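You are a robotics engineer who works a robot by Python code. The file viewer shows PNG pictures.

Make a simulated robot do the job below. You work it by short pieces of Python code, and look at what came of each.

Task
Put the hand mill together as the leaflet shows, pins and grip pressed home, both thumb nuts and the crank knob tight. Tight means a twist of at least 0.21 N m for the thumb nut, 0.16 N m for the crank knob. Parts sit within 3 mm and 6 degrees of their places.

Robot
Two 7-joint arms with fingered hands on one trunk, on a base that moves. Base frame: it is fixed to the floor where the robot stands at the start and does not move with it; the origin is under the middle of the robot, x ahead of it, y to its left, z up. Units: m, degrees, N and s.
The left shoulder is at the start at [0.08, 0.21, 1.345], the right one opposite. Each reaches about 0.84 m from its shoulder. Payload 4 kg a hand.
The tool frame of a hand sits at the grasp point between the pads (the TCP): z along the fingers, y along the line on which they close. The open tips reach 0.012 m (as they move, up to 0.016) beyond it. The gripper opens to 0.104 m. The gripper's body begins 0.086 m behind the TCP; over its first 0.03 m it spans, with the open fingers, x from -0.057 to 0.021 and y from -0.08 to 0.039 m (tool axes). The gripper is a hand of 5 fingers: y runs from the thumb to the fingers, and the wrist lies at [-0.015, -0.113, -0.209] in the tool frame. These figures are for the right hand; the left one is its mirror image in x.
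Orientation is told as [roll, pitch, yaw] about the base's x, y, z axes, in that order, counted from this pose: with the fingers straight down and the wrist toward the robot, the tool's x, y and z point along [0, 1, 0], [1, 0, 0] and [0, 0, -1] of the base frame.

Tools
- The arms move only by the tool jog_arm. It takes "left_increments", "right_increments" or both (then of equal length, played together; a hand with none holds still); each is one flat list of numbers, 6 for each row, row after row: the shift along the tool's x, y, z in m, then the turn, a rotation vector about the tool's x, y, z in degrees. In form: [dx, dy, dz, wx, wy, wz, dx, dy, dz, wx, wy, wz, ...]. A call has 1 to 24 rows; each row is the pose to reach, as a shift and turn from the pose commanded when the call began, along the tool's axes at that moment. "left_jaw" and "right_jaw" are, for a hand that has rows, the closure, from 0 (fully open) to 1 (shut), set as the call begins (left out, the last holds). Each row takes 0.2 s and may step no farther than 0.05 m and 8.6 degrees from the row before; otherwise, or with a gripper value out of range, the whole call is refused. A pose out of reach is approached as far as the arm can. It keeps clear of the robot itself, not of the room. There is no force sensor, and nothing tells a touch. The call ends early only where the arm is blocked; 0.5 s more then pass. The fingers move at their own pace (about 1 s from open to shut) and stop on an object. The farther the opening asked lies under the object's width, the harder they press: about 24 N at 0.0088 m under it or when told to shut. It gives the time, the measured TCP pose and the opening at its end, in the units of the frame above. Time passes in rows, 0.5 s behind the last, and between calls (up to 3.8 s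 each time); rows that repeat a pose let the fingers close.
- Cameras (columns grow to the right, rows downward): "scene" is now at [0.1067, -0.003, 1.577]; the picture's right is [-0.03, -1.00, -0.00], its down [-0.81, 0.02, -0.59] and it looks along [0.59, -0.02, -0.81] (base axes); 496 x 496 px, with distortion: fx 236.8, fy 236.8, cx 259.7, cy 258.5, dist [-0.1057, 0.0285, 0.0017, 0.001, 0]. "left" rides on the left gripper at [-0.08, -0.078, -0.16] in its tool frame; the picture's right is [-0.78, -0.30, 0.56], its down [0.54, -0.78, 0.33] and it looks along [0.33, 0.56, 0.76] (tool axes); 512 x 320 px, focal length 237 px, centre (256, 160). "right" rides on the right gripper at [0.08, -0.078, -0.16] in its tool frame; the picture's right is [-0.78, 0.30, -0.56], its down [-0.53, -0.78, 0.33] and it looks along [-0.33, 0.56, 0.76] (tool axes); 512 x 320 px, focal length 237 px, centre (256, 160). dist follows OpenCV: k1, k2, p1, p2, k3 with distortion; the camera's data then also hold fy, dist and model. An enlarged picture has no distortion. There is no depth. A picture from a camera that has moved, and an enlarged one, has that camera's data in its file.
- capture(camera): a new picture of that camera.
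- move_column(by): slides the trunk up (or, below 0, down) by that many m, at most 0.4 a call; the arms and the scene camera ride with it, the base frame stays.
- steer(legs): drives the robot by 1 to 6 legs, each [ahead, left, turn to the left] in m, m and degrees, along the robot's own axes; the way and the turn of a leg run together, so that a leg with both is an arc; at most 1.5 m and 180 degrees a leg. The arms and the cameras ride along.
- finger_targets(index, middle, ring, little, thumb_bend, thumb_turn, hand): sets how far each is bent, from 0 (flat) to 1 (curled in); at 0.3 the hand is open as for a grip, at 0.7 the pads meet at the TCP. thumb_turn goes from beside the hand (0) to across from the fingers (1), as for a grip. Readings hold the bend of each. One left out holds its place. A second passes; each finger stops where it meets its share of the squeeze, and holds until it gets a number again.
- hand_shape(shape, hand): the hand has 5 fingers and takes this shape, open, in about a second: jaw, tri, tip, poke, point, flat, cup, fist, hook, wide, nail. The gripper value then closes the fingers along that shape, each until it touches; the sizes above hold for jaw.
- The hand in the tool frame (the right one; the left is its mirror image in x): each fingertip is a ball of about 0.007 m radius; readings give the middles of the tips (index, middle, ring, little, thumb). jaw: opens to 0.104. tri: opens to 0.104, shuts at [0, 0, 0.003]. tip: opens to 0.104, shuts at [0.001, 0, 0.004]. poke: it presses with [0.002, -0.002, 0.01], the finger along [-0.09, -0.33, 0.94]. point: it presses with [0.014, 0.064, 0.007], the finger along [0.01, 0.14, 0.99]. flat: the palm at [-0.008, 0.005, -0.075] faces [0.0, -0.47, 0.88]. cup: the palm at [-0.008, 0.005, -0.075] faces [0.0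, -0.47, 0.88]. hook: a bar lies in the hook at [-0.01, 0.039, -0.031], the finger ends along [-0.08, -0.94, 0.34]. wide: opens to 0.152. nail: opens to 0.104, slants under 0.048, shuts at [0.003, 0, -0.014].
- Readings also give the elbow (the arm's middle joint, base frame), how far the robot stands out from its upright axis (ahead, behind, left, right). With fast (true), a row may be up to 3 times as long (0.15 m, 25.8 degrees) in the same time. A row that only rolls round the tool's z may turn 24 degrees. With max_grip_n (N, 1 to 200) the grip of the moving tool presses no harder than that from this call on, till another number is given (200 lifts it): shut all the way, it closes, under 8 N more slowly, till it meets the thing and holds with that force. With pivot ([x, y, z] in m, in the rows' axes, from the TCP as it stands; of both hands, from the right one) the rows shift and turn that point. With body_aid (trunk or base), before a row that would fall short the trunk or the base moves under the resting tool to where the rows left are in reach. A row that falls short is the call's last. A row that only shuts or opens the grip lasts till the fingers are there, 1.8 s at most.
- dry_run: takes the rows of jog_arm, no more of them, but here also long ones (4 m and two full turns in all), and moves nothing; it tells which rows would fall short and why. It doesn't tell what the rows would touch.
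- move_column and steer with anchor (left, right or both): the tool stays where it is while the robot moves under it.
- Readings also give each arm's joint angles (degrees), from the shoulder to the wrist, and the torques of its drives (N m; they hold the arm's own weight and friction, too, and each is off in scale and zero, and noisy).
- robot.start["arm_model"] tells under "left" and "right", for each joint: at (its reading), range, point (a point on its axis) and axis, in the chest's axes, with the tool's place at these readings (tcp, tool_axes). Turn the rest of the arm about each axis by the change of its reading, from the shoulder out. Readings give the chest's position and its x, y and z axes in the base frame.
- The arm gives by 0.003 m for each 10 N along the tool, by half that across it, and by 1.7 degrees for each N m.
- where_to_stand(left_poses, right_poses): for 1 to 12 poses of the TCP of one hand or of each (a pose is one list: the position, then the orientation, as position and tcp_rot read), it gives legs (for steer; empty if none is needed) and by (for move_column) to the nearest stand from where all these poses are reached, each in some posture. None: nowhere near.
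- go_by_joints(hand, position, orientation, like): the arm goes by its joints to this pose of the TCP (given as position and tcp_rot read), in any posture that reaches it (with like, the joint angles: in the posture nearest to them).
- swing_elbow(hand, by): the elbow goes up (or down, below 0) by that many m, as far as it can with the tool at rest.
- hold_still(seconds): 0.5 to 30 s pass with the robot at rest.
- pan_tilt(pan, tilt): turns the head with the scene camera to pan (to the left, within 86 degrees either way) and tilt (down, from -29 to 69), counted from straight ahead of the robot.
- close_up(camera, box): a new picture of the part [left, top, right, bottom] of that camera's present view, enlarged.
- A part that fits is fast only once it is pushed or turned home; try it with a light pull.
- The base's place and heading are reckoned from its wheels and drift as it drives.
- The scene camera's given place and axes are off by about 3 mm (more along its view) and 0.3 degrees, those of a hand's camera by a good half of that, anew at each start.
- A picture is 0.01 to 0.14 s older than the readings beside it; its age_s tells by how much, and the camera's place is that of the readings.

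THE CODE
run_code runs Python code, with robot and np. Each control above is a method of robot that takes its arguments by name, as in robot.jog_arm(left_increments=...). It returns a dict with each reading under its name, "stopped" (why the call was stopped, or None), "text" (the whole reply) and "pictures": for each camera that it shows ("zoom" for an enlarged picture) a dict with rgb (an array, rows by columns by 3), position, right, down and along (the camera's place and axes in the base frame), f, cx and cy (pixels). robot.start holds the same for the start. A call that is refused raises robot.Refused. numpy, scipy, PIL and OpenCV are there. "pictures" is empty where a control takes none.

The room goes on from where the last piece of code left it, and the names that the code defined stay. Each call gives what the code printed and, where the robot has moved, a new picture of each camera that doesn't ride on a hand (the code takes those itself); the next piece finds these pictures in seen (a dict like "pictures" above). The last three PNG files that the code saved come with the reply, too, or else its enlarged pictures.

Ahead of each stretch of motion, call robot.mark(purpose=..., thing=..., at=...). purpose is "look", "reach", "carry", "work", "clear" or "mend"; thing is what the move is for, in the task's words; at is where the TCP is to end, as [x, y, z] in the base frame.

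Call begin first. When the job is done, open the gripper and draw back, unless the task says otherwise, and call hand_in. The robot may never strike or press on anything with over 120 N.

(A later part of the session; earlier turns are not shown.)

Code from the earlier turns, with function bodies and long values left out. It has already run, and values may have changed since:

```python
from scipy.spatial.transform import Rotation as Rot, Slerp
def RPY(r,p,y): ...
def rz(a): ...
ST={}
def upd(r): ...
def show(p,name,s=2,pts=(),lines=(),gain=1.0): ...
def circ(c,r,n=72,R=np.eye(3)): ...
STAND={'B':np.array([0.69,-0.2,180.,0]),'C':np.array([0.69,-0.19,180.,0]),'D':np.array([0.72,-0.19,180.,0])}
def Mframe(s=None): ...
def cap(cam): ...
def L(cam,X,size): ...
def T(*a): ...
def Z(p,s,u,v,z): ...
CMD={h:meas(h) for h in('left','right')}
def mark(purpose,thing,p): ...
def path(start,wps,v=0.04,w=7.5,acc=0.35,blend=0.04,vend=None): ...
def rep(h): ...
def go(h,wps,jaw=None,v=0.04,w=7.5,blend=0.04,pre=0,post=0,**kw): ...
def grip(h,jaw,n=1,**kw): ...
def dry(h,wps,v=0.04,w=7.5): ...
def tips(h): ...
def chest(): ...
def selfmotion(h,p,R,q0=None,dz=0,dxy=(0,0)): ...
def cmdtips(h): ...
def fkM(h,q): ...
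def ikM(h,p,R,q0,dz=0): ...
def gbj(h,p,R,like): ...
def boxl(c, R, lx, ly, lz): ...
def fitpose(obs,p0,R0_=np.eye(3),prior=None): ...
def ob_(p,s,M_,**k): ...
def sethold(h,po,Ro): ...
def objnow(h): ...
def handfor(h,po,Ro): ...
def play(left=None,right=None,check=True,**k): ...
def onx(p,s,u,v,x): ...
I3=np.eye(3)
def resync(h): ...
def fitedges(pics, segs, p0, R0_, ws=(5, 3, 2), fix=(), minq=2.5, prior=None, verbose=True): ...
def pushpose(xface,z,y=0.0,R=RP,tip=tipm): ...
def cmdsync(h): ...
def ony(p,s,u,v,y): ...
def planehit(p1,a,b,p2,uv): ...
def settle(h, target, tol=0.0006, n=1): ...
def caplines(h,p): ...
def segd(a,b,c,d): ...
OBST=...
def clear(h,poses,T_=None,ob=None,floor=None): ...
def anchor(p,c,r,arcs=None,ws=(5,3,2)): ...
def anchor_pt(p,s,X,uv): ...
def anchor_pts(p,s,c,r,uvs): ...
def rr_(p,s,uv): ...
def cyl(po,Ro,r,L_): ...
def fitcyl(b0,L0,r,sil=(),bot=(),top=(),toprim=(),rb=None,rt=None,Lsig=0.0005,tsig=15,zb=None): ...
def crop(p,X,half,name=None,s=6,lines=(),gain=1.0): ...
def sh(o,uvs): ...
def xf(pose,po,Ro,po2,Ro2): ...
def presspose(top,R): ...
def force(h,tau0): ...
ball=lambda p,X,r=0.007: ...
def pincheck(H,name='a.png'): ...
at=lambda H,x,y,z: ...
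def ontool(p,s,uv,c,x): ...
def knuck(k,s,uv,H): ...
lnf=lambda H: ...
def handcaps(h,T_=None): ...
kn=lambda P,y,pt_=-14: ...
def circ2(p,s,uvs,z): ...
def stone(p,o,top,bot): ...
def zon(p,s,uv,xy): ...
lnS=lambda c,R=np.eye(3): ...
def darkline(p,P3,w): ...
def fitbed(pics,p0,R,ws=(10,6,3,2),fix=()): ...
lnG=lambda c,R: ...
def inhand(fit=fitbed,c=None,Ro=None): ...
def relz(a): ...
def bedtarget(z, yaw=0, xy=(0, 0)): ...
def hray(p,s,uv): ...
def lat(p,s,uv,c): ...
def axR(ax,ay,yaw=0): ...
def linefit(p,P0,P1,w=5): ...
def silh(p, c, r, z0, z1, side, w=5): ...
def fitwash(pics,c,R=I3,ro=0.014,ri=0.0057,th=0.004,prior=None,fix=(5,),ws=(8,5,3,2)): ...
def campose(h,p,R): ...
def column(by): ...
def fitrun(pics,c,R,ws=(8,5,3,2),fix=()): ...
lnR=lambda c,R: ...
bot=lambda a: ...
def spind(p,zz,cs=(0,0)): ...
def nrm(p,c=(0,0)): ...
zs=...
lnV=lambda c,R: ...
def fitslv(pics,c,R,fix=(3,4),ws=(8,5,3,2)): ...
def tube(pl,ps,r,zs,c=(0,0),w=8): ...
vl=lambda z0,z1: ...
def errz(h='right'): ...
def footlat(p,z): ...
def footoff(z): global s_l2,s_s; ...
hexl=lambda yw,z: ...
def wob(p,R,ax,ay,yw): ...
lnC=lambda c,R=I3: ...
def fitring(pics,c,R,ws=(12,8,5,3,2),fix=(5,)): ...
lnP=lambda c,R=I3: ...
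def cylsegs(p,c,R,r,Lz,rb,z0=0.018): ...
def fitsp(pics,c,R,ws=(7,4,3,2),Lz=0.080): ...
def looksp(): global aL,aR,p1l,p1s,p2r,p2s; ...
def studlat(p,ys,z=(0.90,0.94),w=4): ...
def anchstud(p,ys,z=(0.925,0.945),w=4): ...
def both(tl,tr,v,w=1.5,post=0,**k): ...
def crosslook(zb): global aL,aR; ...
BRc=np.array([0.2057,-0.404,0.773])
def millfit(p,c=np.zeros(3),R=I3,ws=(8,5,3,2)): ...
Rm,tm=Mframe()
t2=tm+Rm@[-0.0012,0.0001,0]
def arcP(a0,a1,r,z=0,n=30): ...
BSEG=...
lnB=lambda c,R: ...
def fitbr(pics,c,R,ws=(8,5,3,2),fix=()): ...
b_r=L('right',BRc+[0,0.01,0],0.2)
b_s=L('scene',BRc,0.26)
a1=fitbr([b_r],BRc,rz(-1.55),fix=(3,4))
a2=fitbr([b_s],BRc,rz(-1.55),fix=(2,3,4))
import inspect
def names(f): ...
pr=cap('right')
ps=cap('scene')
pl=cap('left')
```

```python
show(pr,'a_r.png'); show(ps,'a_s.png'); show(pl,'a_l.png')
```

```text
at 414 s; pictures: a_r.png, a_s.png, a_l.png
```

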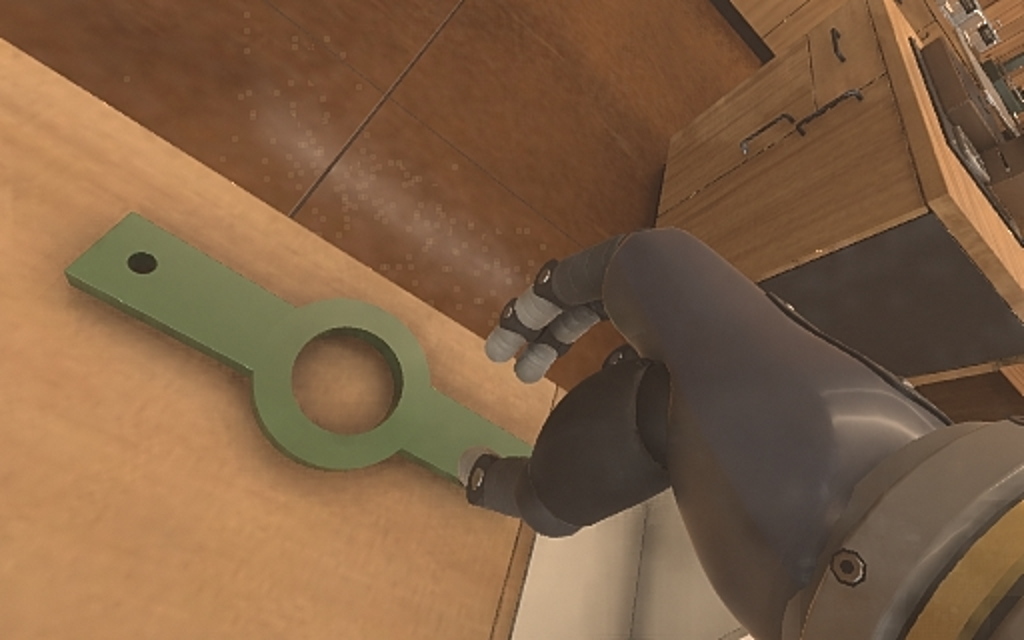

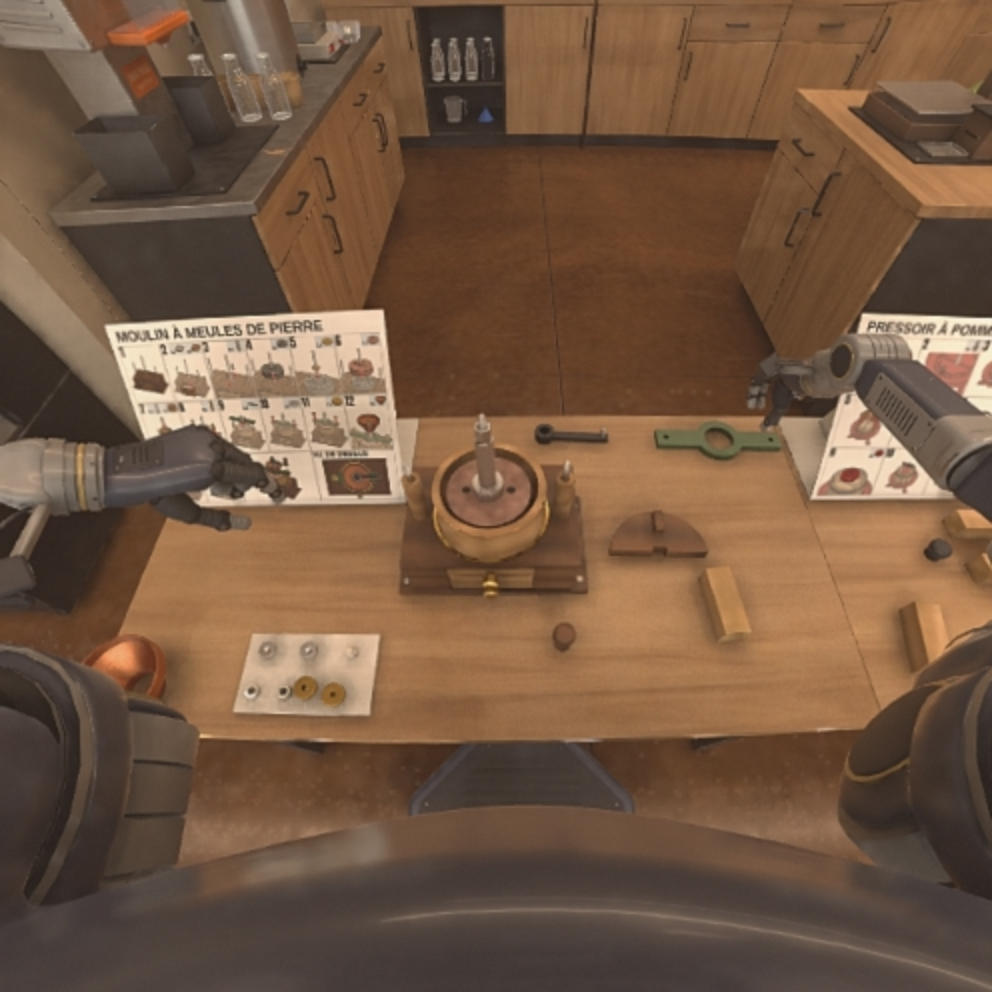

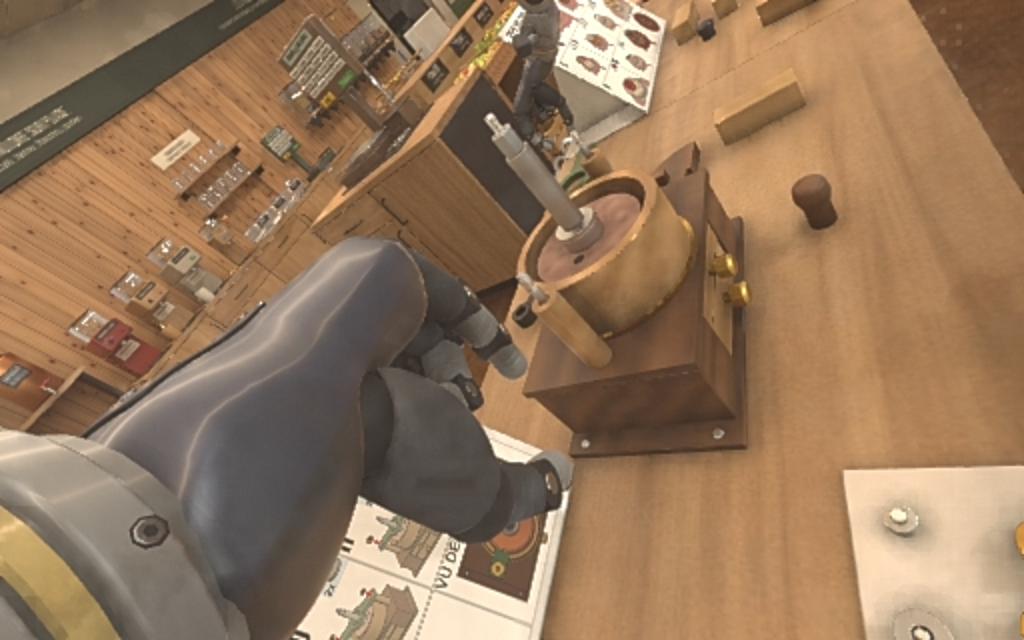

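```python
cB,RBr=fitbr([pr],np.array([0.2066,-0.4045,0.7728]),rz(-1.5),fix=(2,3,4))
show(pr,'a_r.png',lines=lnB(cB,RBr)); rep('right'); print(np.round(tips('right'),4)); print(OBST)
```

```text
bridge [ 0.2066 -0.4045  0.7728] yaw -1.45 axis [0. 0.] holes [ 0.2091 -0.3068  0.7728] [ 0.2042 -0.5022  0.7728]
R [ 0.2022 -0.453   0.8423] [ 0.1  0.2 -1.5] err mm [-0.7  0.5 -0.5] deg [0.1 0.2 0. ] w 0.0354 elb [-0.21 -0.49  1.12]
[[ 0.2275 -0.4445  0.8382]
 [ 0.2271 -0.4617  0.8385]
 [ 0.1948 -0.4776  0.8973]
 [ 0.1929 -0.4903  0.904 ]
 [ 0.177  -0.4523  0.8394]]
{'spindle': ([0, 0, 0.854], [0, 0, 1.041], 0.005), 'studL': ([0, 0.0977, 0.854], [0, 0.0977, 0.96], 0.004), 'studR': ([0, -0.0977, 0.854], [0, -0.0977, 0.96], 0.004), 'sleeve': ([0, 0, 0.91], [0, 0, 1.02], 0.011)}
at 414 s; pictures: a_r.png
```

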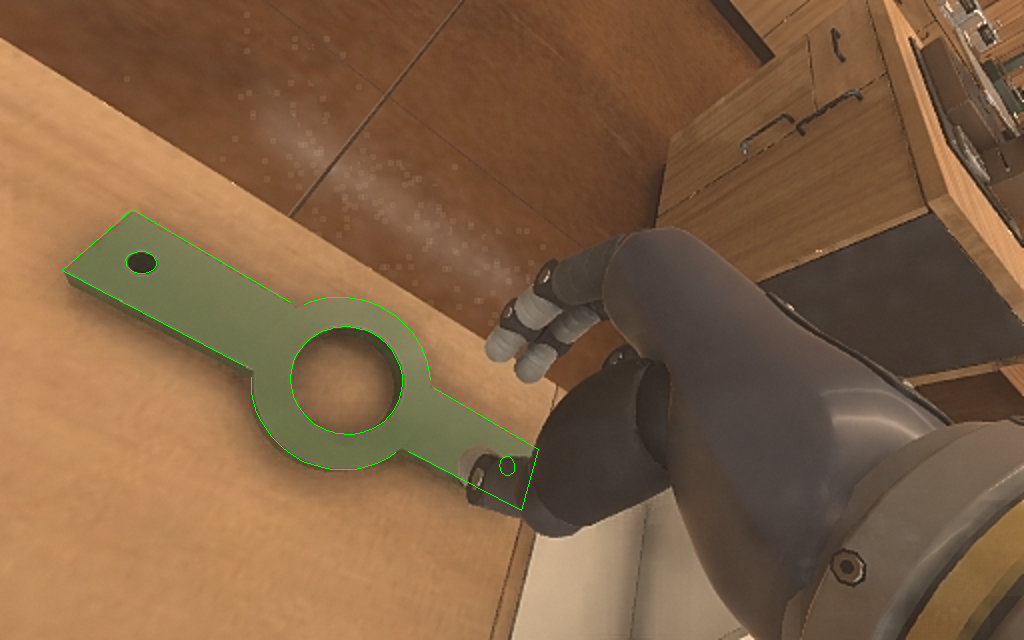

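```python
RB=rz(-1.5)@RPY(0,0,0)
pg=np.array([0.2052,-0.4575,0.7745])
mark('reach','green bridge',pg)
go('right',[(pg+[0,0,0.025],RB),(pg,RB)],jaw=0.5,v=0.025,blend=0.01)
rep('right');print(np.round(tips('right'),4))
pr=cap('right');show(pr,'a_r.png',lines=lnB(cB,RBr))
```

```text
R [ 0.205  -0.4574  0.7732] [ 0.1  0.2 -1.5] err mm [-0.2  0.1 -1.3] deg [0.1 0.2 0. ] w 0.0506 elb [-0.2  -0.46  1.08]
R [ 0.205  -0.4574  0.7732] [ 0.1  0.2 -1.5] err mm [-0.2  0.1 -1.3] deg [0.1 0.2 0. ] w 0.0506 elb [-0.2  -0.46  1.08]
[[ 0.2384 -0.4492  0.7699]
 [ 0.2378 -0.4679  0.7692]
 [ 0.1976 -0.482   0.8282]
 [ 0.1957 -0.4947  0.8349]
 [ 0.1715 -0.4563  0.7702]]
at 415 s; pictures: scene, a_r.png
```

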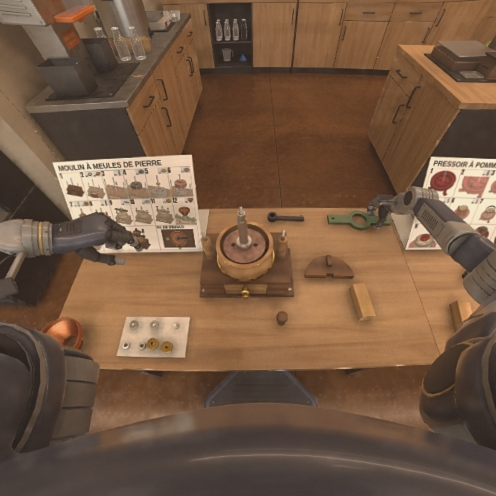

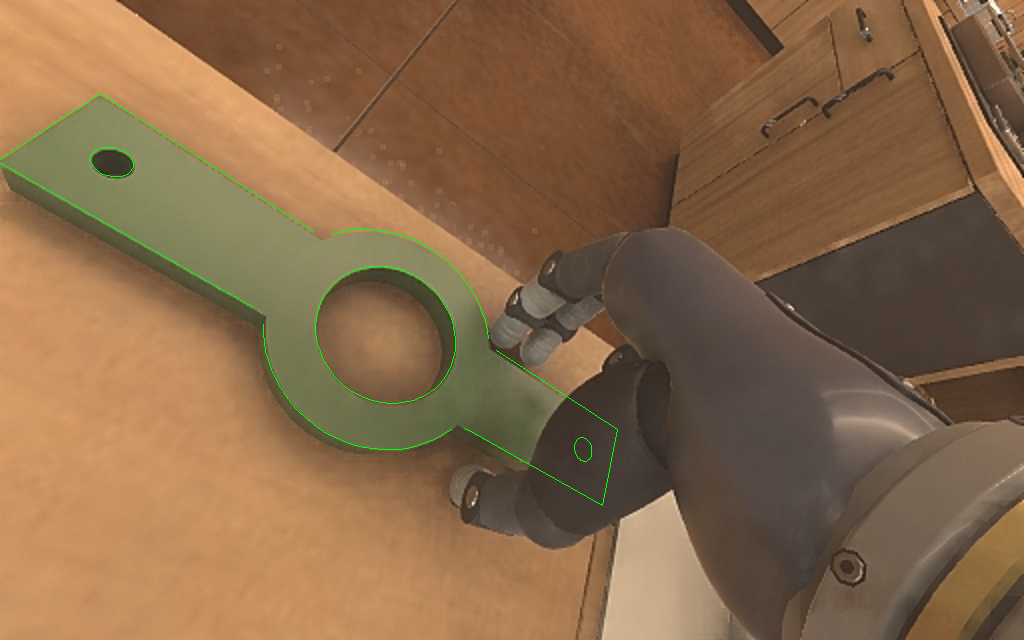

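```python
p1=CMD['right'][0]+[0,0,-0.001]
play(right=[(p1,RB)]*4,rj=1.0,max_grip_n=200)
rep('right');print(np.round(tips('right'),4),ST['right_bend'])
pr=cap('right');cB2,RBr2=fitbr([pr],cB,RBr,fix=(2,3,4));show(pr,'a_r.png',lines=lnB(cB2,RBr2))
```

```text
R [ 0.2056 -0.4577  0.7728] [ 0.1  0.2 -1.5] err mm [ 0.4 -0.2 -0.7] deg [0.1 0.2 0. ] w 0.0292 elb [-0.2  -0.46  1.07]
R [ 0.2056 -0.4577  0.7728] [ 0.1  0.2 -1.5] err mm [ 0.4 -0.2 -0.7] deg [0.1 0.2 0. ] w 0.0292 elb [-0.2  -0.46  1.07]
[[ 0.2278 -0.4498  0.7688]
 [ 0.2272 -0.4662  0.7683]
 [ 0.1981 -0.4832  0.8346]
 [ 0.1966 -0.4936  0.8411]
 [ 0.1825 -0.4572  0.7692]] [0.58, 0.59, 1.0, 1.0, 0.57, 1.0]
bridge [ 0.2058 -0.4052  0.7728] yaw -1.79 axis [0. 0.] holes [ 0.2089 -0.3076  0.7728] [ 0.2028 -0.5029  0.7728]
at 417 s; pictures: scene, a_r.png
```

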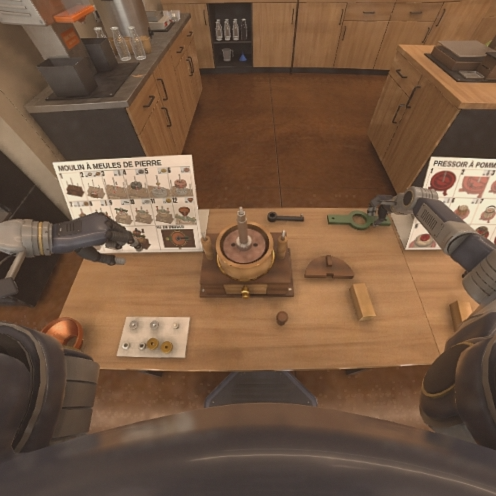

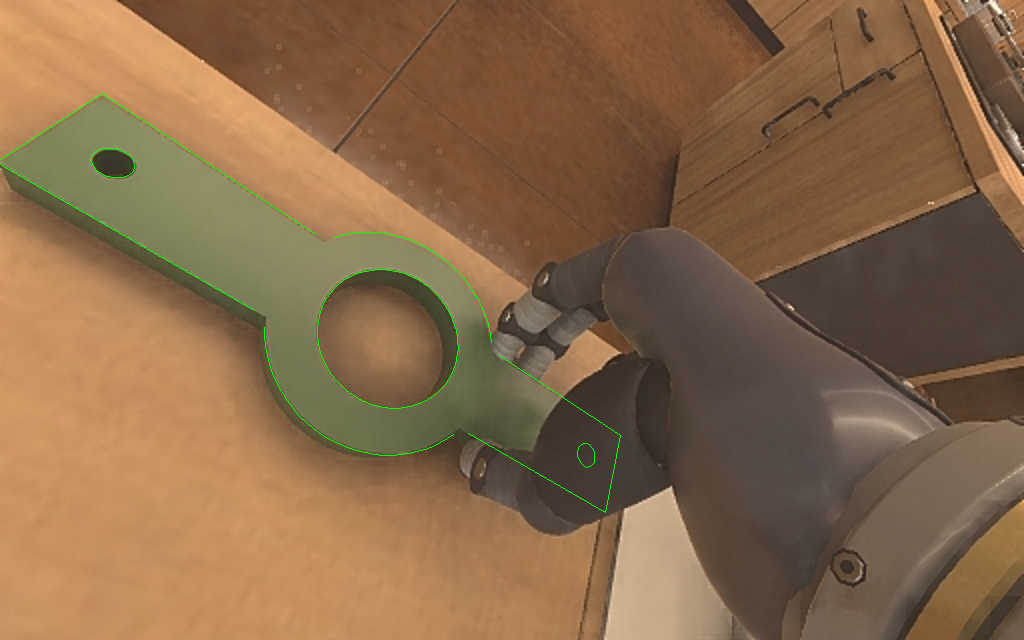

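```python
sethold('right',cB2,RBr2)
mark('carry','green bridge',[0,-0.053,0.946])
go('right',[(CMD['right'][0]+[0,0,0.025],RB)],v=0.012)
rep('right');print(np.round(tips('right'),4),ST['right_bend'])
pr=cap('right');c3,R3=objnow('right');show(pr,'a_r.png',lines=lnB(c3,R3))
c4,R4=fitbr([pr],c3,R3);print(c3)
```

```text
R [ 0.2051 -0.458   0.7968] [-0.1  0.2 -1.5] err mm [-0.1 -0.5 -1.7] deg [-0.1  0.2  0. ] w 0.0292 elb [-0.2  -0.47  1.09]
R [ 0.2051 -0.458   0.7968] [-0.1  0.2 -1.5] err mm [-0.1 -0.5 -1.7] deg [-0.1  0.2  0. ] w 0.0292 elb [-0.2  -0.47  1.09]
[[ 0.2277 -0.4501  0.7929]
 [ 0.2274 -0.4669  0.7945]
 [ 0.2011 -0.4827  0.8629]
 [ 0.1995 -0.4943  0.867 ]
 [ 0.182  -0.4575  0.7932]] [0.59, 0.59, 1.0, 1.0, 0.57, 1.0]
bridge [ 0.2059 -0.4057  0.791 ] yaw -1.89 axis [1.1 9.1] holes [ 0.2091 -0.3093  0.7754] [ 0.2027 -0.5021  0.8065]
[ 0.2053 -0.4055  0.7966]
at 419 s; pictures: scene, a_r.png
```

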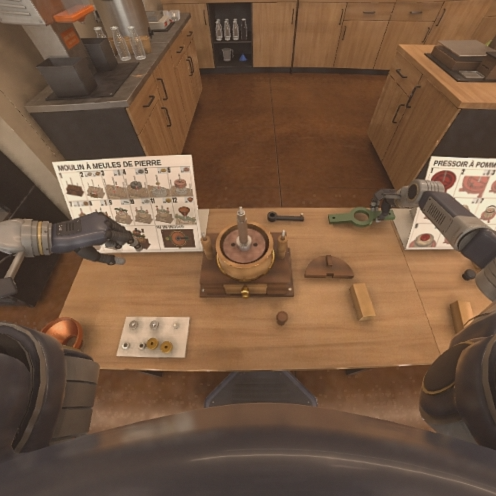

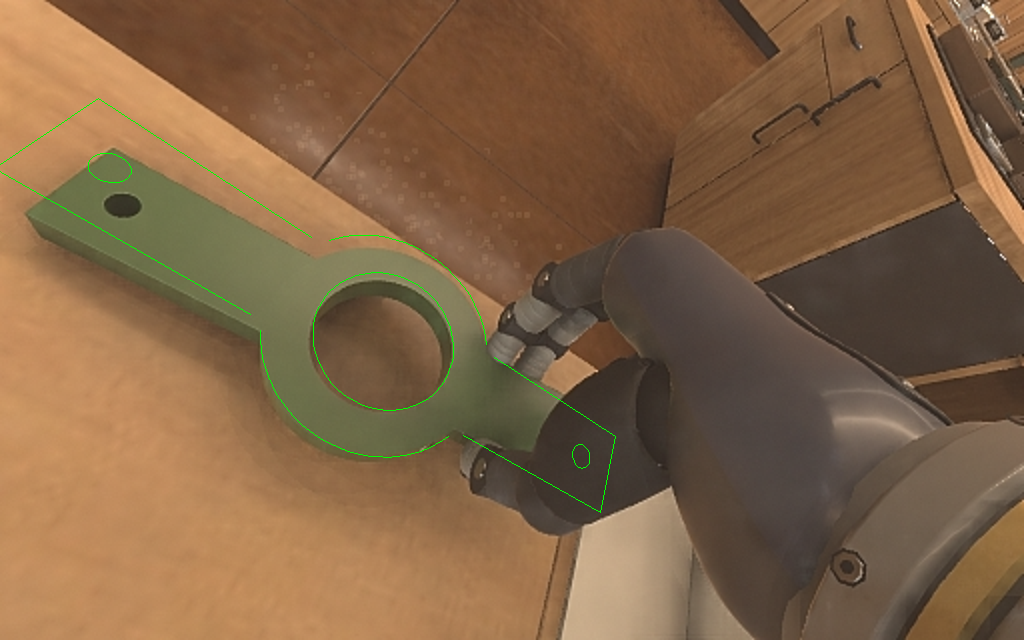

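```python
mark('mend','green bridge',pg)
go('right',[(p1+[0,0,0.0005],RB)],v=0.012)
r=upd(robot.hand_shape(shape='tip',hand='right'))
rep('right');print(np.round(tips('right'),4),ST['right_bend'])
pr=cap('right');cB3,RBr3=fitbr([pr],cB2,RBr2,fix=(2,3,4));show(pr,'a_r.png',lines=lnB(cB3,RBr3))
yb=Rot.from_matrix(RBr3).as_euler('zyx',degrees=True)[0]
RB2=rz(yb)@RPY(27,0,0)
pin=np.array([0.001,0,0.0035])
pg2=np.r_[cB3[:2],0.7688]-RB2@pin
print(pg2);dry('right',[(pg2,RB2)])
ob={'leaf':([0.075,-0.541,0.77],[0.19,-0.541,1.05],0.002),'leaf2':([0.19,-0.541,1.05],[0.26,-0.541,0.77],0.002)}
print(clear('right',[(pg2,RB2)],ob=ob,floor=0.7605),clear('right',[CMD['right']],ob=ob))
print([ (n,np.round(a,3),np.round(b,3),r) for n,a,b,r in handcaps('right',None)])
```

```text
R [ 0.2058 -0.458   0.7747] [ 0.1  0.2 -1.4] err mm [ 0.6 -0.5  0.7] deg [0.1 0.2 0.1] w 0.0287 elb [-0.2  -0.46  1.08]
R [ 0.206  -0.4584  0.7748] [ 0.1  0.2 -1.5] err mm [ 0.8 -0.9  0.8] deg [0.1 0.2 0. ] w 0.0924 elb [-0.2  -0.46  1.08]
[[ 0.2626 -0.4593  0.7731]
 [ 0.2019 -0.4665  0.8181]
 [ 0.1986 -0.4832  0.8341]
 [ 0.1973 -0.4943  0.84  ]
 [ 0.1471 -0.4568  0.7729]] [0.32, 0.91, 0.97, 0.98, 0.33, 0.98]
bridge [ 0.199  -0.4061  0.7728] yaw -9.12 axis [0. 0.] holes [ 0.2145 -0.3096  0.7728] [ 0.1835 -0.5025  0.7728]
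[ 0.1986 -0.4085  0.7715]
7 rows: every row is in reach
right fingertips at the last pose, as now bent (base frame): [[0.43, 0.216, 0.77], [0.497, 0.236, 0.809], [0.503, 0.254, 0.81], [0.506, 0.266, 0.81], [0.547, 0.197, 0.77]]
{'leaf': (0.0216, 'wrist', 0), 'leaf2': (0.052, 'palm', 0), 'floor': (0.0006, 'thumb', 0)} {'leaf': (0.0293, 'wrist', 0), 'leaf2': (0.0275, 'palm', 0)}
[('f0', array([ 0.012,  0.024, -0.078]), array([ 0.007,  0.039, -0.041]), 0.0095), ('f0', array([ 0.007,  0.039, -0.041]), array([ 0.004,  0.052, -0.021]), 0.0088), ('f0', array([ 0.004,  0.052, -0.021]), array([0.   , 0.057, 0.002]), 0.0078), ('palm', array([ 0.012,  0.021, -0.081]), array([ 0.001, -0.05 , -0.132]), 0.013), ('f1', array([-0.008,  0.029, -0.075]), array([-0.008,  0.033, -0.031]), 0.0095), ('f1', array([-0.008,  0.033, -0.031]), array([-0.008,  0.017, -0.034]), 0.0088), ('f1', array([-0.008,  0.017, -0.034]), array([-0.008, -0.004, -0.043]), 0.0078), ('palm', array([-0.008,  0.026, -0.078]), array([-0.011, -0.05 , -0.132]), 0.013), ('f2', array([-0.027,  0.024, -0.08 ]), array([-0.026,  0.025, -0.039]), 0.0095), ('f2', array([-0.026,  0.025, -0.039]), array([-0.025,  0.011, -0.046]), 0.0088), ('f2', array([-0.025,  0.011, -0.046]), array([-0.025, -0.007, -0.059]), 0.0078), ('palm', array([-0.027,  0.021, -0.083]), array([-0.022, -0.05 , -0.132]), 0.013), ('f3', array([-0.045,  0.016, -0.088]), array([-0.041,  0.027, -0.054]), 0.0095), ('f3', array([-0.041,  0.027, -0.054]), array([-0.038,  0.012, -0.057]), 0.0088), ('f3', array([-0.038,  0.012, -0.057]), array([-0.036, -0.008, -0.065]), 0.0078), ('palm', array([-0.045,  0.013, -0.091]), array([-0.033, -0.05 , -0.132]), 0.013), ('thumb', array([ 0.003, -0.042, -0.098]), array([ 0.001, -0.053, -0.05 ]), 0.017), ('thumb', array([ 0.001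, -0.053, -0.05 ]), array([ 0.   , -0.063, -0.016]), 0.011), ('thumb', array([ 0.   , -0.063, -0.016]), array([ 0.   , -0.059,  0.002]), 0.0085), ('wrist', array([-0.015, -0.068, -0.15 ]), array([-0.015, -0.113, -0.209]), 0.039), ('cam', array([ 0.084, -0.085, -0.169]), array([ 0.085, -0.087, -0.172]), 0.024), ('cam', array([ 0.085, -0.09 , -0.175]), array([ 0.   , -0.085, -0.175]), 0.009)]
at 424 s; pictures: scene, a_r.png
```

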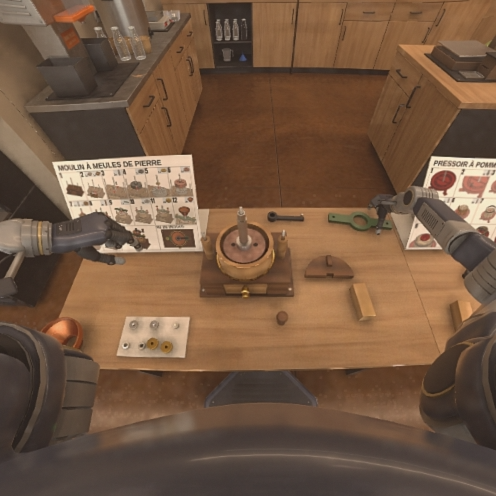

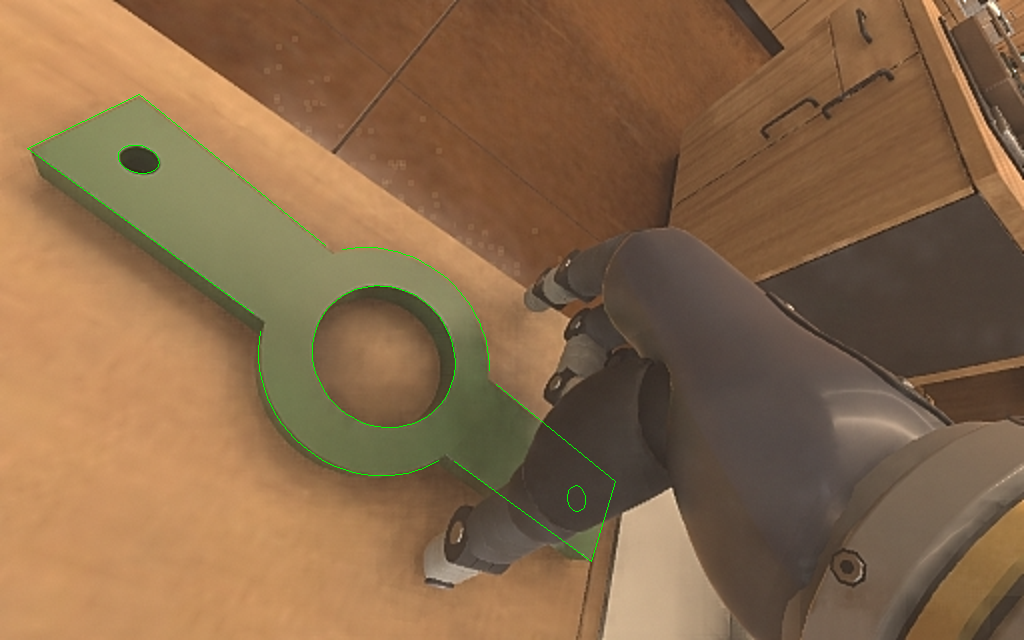

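```python
mark('reach','green bridge',pg2)
p0=CMD['right'][0];Rmid=rz(-6)@RPY(16,0,0)
pm=(p0+pg2)/2+[0,0.008,0.010]
pg2b=pg2+[0,0,0.0005]
go('right',[(pm,Rmid),(pg2b,RB2)],jaw=0.0,v=0.025,w=6,blend=0.015)
rep('right');print(np.round(tips('right'),4),ST['right_bend'])
pr=cap('right');cB4,RBr4=fitbr([pr],cB3,RBr3,fix=(2,3,4));show(pr,'a_r.png',lines=lnB(cB4,RBr4),pts=tips('right')[[0,4]])
t=tips('right');print('tips in bridge frame',np.round((t[[0,4]]-cB4)@RBr4,4))
```

```text
R [ 0.1986 -0.4088  0.7727] [27.2  0.5 -9.1] err mm [-0.1 -0.2  0.7] deg [0.3 0.5 0. ] w 0.0918 elb [-0.22 -0.45  1.04]
R [ 0.1986 -0.4088  0.7727] [27.2  0.5 -9.1] err mm [-0.1 -0.2  0.7] deg [0.3 0.5 0. ] w 0.0918 elb [-0.22 -0.45  1.04]
[[ 0.2572 -0.4177  0.7707]
 [ 0.1897 -0.4372  0.811 ]
 [ 0.1844 -0.4544  0.8118]
 [ 0.1821 -0.4672  0.8117]
 [ 0.1402 -0.3984  0.7714]] [0.31, 0.93, 0.95, 0.97, 0.33, 0.97]
bridge [ 0.2    -0.4049  0.7728] yaw -9.13 axis [0. 0.] holes [ 0.2155 -0.3085  0.7728] [ 0.1844 -0.5014  0.7728]
tips in bridge frame [[ 0.0585 -0.0035 -0.0021]
 [-0.0601 -0.003  -0.0014]]
at 427 s; pictures: scene, a_r.png
```

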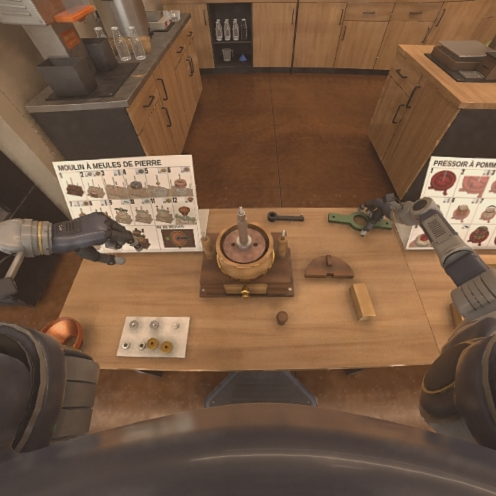

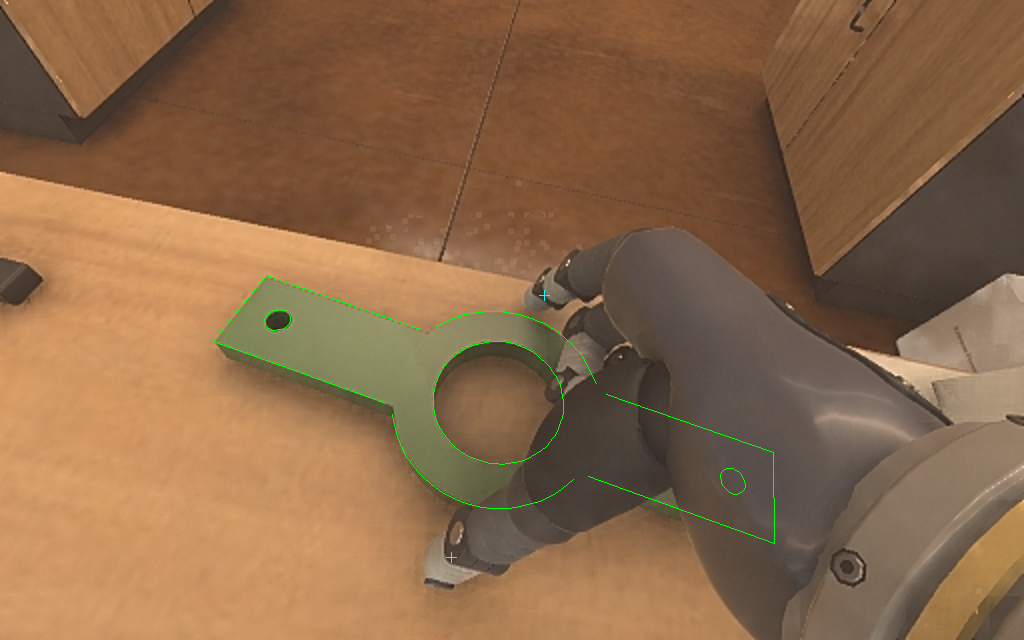

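```python
p2=CMD['right'][0]+RBr4@np.array([0.0006,0.0022,-0.002])
play(right=[(p2,RB2)]*2)
print(np.round((tips('right')[[0,4]]-cB4)@RBr4,4))
grip('right',1.0,3)
rep('right');print(ST['right_bend'])
pr=cap('right');cB5,RBr5=fitbr([pr],cB4,RBr4,fix=(2,3,4));show(pr,'a_r.png',lines=lnB(cB5,RBr5),pts=tips('right')[[0,4]])
t=tips('right');print('tips in bridge frame',np.round((t[[0,4]]-cB5)@RBr5,4))
```

```text
R [ 0.1999 -0.4069  0.7696] [27.1  0.5 -9.2] err mm [ 0.3 -0.4 -0.4] deg [ 0.2  0.5 -0.1] w 0.0918 elb [-0.22 -0.45  1.03]
[[ 0.0595 -0.0015 -0.0052]
 [-0.0591 -0.0008 -0.0045]]
R [ 0.2003 -0.4073  0.7719] [27.1  0.2 -9.1] err mm [ 0.7 -0.8  1.9] deg [0.1 0.2 0. ] w 0.0775 elb [-0.22 -0.45  1.03]
R [ 0.2003 -0.4073  0.7719] [27.1  0.2 -9.1] err mm [ 0.7 -0.8  1.9] deg [0.1 0.2 0. ] w 0.0775 elb [-0.22 -0.45  1.03]
[0.4, 0.96, 0.98, 0.99, 0.41, 0.99]
bridge [ 0.2    -0.4068  0.7728] yaw -9.59 axis [0. 0.] holes [ 0.2163 -0.3104  0.7728] [ 0.1838 -0.5031  0.7728]
tips in bridge frame [[ 0.0462  0.0015 -0.0043]
 [-0.0445  0.0026 -0.0033]]
at 431 s; pictures: scene, a_r.png
```

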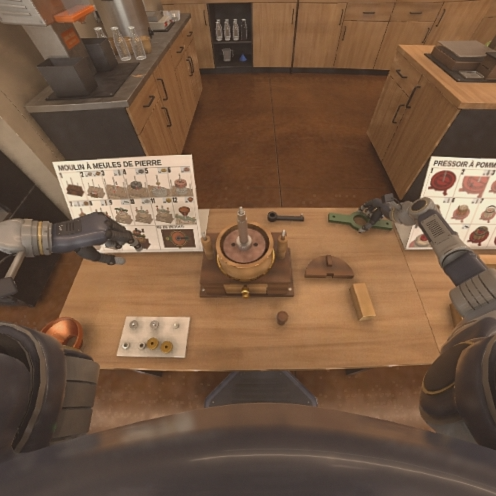

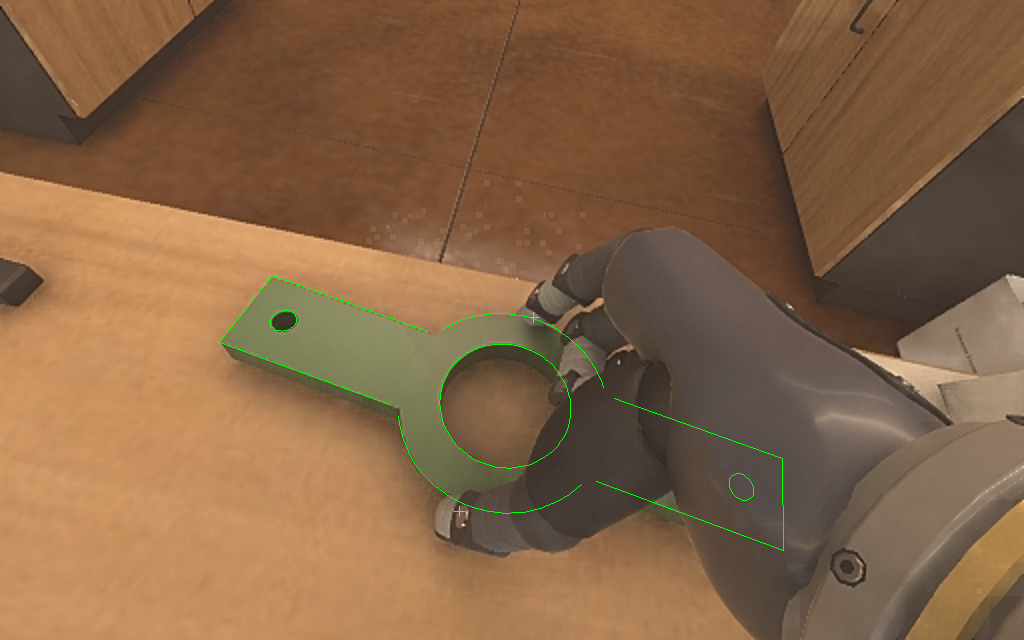

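```python
sethold('right',cB5,RBr5)
mark('carry','green bridge',[0,0,0.946])
go('right',[(CMD['right'][0]+[0,0,0.025],RB2)],v=0.012)
rep('right');print(ST['right_bend'])
pr=cap('right');c3,R3=objnow('right')
c4,R4=fitbr([pr],c3,R3);print(c3);show(pr,'a_r.png',lines=lnB(c4,R4))
t=tips('right');print('tips in bridge frame',np.round((t[[0,4]]-c4)@R4,4))
```

```text
R [ 0.1996 -0.4082  0.7952] [27.   0.5 -9.4] err mm [-0.  -1.7  0.2] deg [ 0.1  0.5 -0.3] w 0.0769 elb [-0.22 -0.46  1.05]
R [ 0.1996 -0.4082  0.7952] [27.   0.5 -9.4] err mm [-0.  -1.7  0.2] deg [ 0.1  0.5 -0.3] w 0.0769 elb [-0.22 -0.46  1.05]
[0.4, 1.0, 1.0, 1.0, 0.42, 1.0]
bridge [ 0.2006 -0.4089  0.7958] yaw -9.45 axis [0.5 0.1] holes [ 0.2166 -0.3126  0.7956] [ 0.1845 -0.5053  0.7961]
[ 0.1994 -0.4077  0.7961]
tips in bridge frame [[ 0.0448  0.0022 -0.0039]
 [-0.046   0.0016 -0.0031]]
at 433 s; pictures: scene, a_r.png
```

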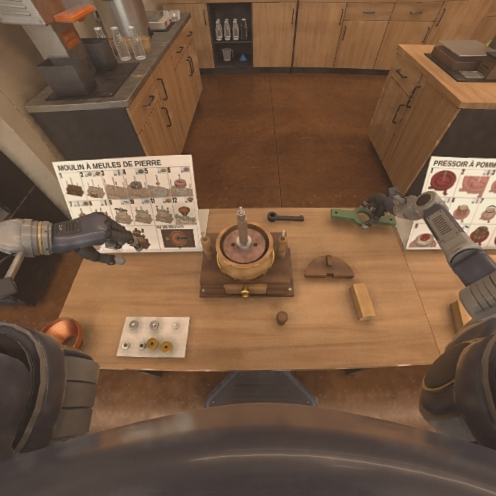

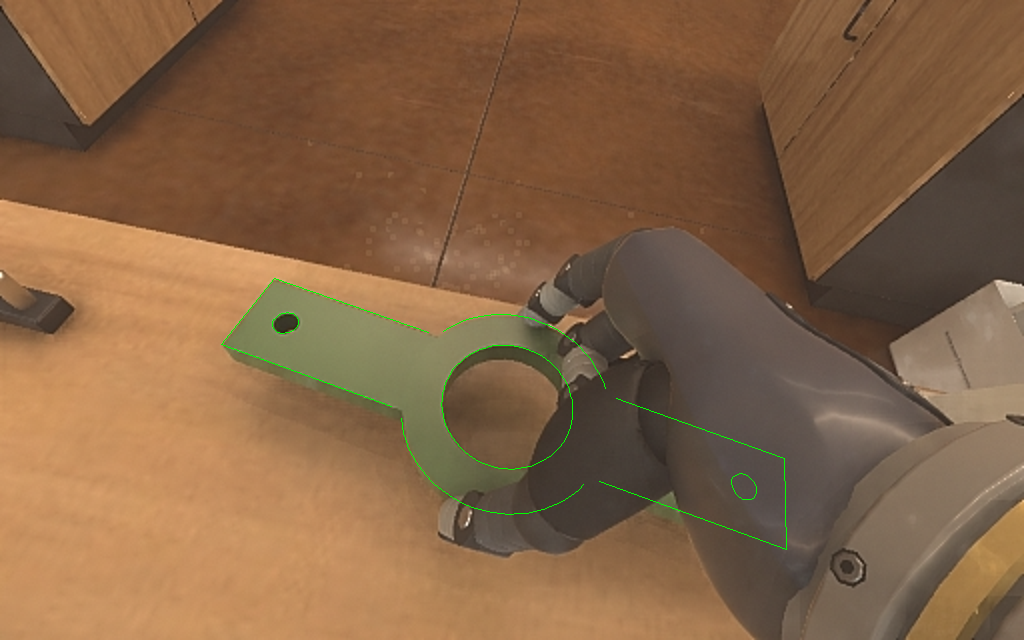

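```python
sethold('right',c4,R4)
cur=CMD['right']
def HB(c,R=I3): return xf(cur,c4,R4,c,R)
w1=HB([0.16,-0.35,0.96],rz(-7));w2=HB([0.06,-0.20,1.08],rz(-3));w3=HB([0,0,1.075])
fin=HB([0,0,0.946])
print(clear('right',path(w3,[fin],0.01)))
dry('right',[w1,w2,w3,fin])
go('right',[w1,w2,w3],v=0.033,w=4,blend=0.07)
rep('right');print(ST['right_joint angles'])
pr=cap('right');c3,R3=objnow('right');c5,R5=fitbr([pr],c3,R3);print(c3);show(pr,'a_r.png',lines=lnB(c5,R5))
t=tips('right');print('tips in bridge frame',np.round((t[[0,4]]-c5)@R5,4))
pl=cap('left');show(pl,'a_l.png',lines=lnB(c5,R5))
```

```text
{'spindle': (0.0118, 'palm', 15), 'studL': (0.0918, 'f0', 12), 'studR': (0.0317, 'f3', 15), 'sleeve': (0.0063, 'palm', 15)}
22 rows: every row is in reach
right fingertips at the last pose, as now bent (base frame): [[0.643, -0.205, 0.943], [0.692, -0.168, 0.995], [0.694, -0.151, 0.993], [0.693, -0.138, 0.992], [0.734, -0.203, 0.943]]
R [-0.0004  0.0033  1.0763] [27.1 -0.2  0.4] err mm [0.9 1.  2.2] deg [-0.   0.2  0.1] w 0.0762 elb [-0.13 -0.41  1.24]
R [-0.0004  0.0033  1.0763] [27.1 -0.2  0.4] err mm [0.9 1.  2.2] deg [-0.   0.2  0.1] w 0.0762 elb [-0.13 -0.41  1.24]
[28.4, 101.7, -81.8, 112.0, 66.2, -67.0, 99.8]
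bridge [0.0018 0.0023 1.0718] yaw 1.05 axis [-2.5 -3.5] holes [-0.      0.0999  1.0776] [ 0.0036 -0.0952  1.066 ]
[0.0007 0.0027 1.0769]
tips in bridge frame [[ 0.0428  0.0018 -0.0013]
 [-0.0467  0.0016  0.0042]]
at 438 s; pictures: scene, a_r.png, a_l.png
```

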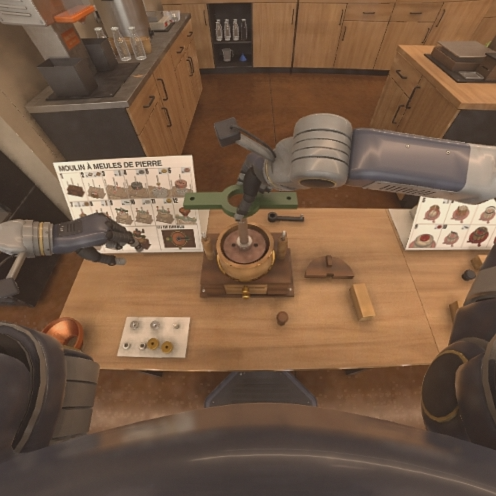

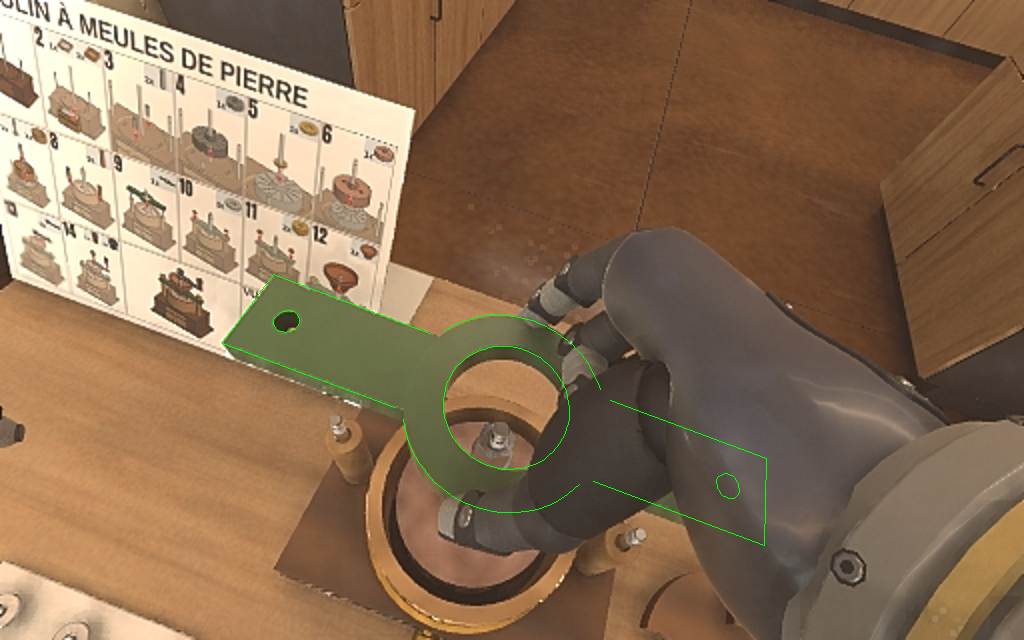

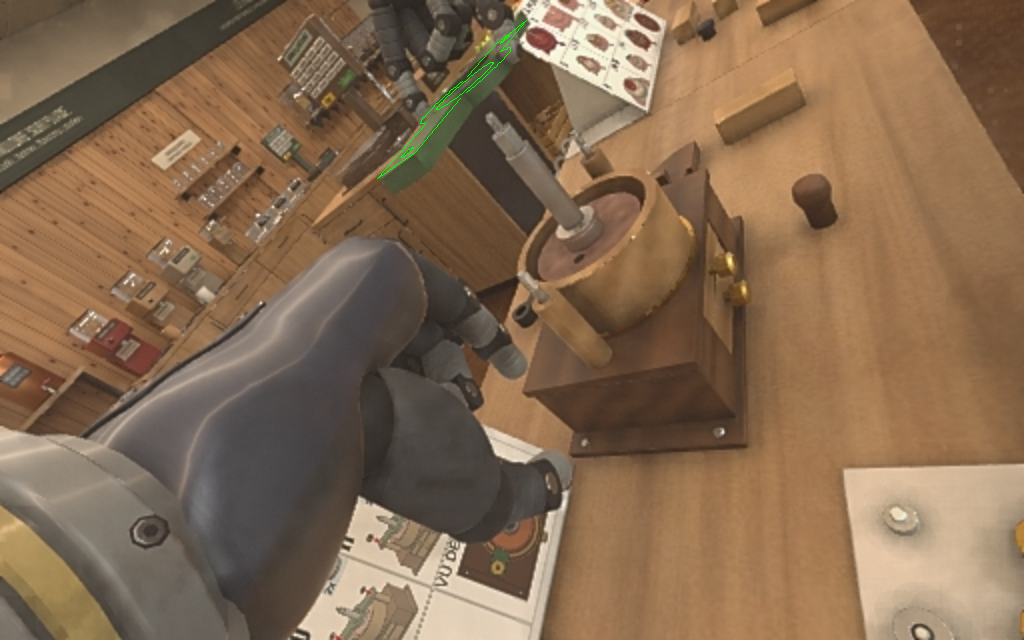

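```python
w4=HB([-0.0005,-0.001,0.981])
go('right',[w4],v=0.022)
rep('right')
pr=cap('right');c3,R3=objnow('right');print(c3)
zl=L('left',[0,0.03,0.975],200);zs=L('scene',[0,0,0.975],110)
c5,R5=fitbr([pr,zs],c3,R3)
show(pr,'a_r.png',lines=lnB(c5,R5));show(zl,'a_l.png',lines=lnB(c5,R5));show(zs,'a_s.png',lines=lnB(c5,R5))
```

```text
R [-0.0018  0.001   0.9811] [27.1 -0.2  0.4] err mm [ 0.  -0.3  1. ] deg [-0.   0.2  0.1] w 0.0762 elb [-0.12 -0.41  1.19]
R [-0.0018  0.001   0.9811] [27.1 -0.2  0.4] err mm [ 0.  -0.3  1. ] deg [-0.   0.2  0.1] w 0.0762 elb [-0.12 -0.41  1.19]
[-0.0007  0.0004  0.9817]
Traceback (most recent call last):
  File "code224", line 5, in <module>
    zl=L('left',[0,0.03,0.975],200);zs=L('scene',[0,0,0.975],110)
  File "code25", line 11, in L
    return cal(look(cam,X,size,cap(cam)),cam)
               ~~~~^^^^^^^^^^^^^^^^^^^^^
  File "code22", line 8, in look
    z=zoom(cam,[x0,y0,x0+w,y0+h]);z['cam']=cam;return z
  File "code16", line 3, in zoom
    return robot.close_up(camera=cam,box=[int(round(b)) for b in box])['pictures']['zoom']
           ~~~~~~~~~~~~~~^^^^^^^^^^^^^^^^^^^^^^^^^^^^^^^^^^^^^^^^^^^^^
Refused: -198158 is not a number from 0 to 512
at 440 s; pictures: scene
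```

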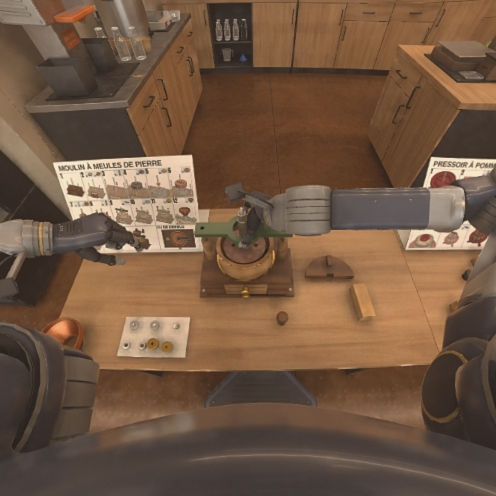

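```python
zl=L('left',[0,0.04,0.97],0.16);zs=L('scene',[0,0,0.975],0.27);zr=L('right',[0,0.09,0.97],0.09)
c5,R5=fitbr([pr,zs],c3,R3)
print(zl['rgb'].shape,zs['rgb'].shape)
show(zr,'a_r.png',lines=lnB(c5,R5));show(zl,'a_l.png',lines=lnB(c5,R5));show(zs,'a_s.png',lines=lnB(c5,R5))
```

```text
bridge [ 0.     -0.0015  0.9795] yaw 1.12 axis [ 0.  -2.4] holes [-0.0019  0.096   0.9836] [ 0.002  -0.0991  0.9754]
(320, 512, 3) (496, 496, 3)
at 440 s; pictures: a_r.png, a_l.png, a_s.png
```

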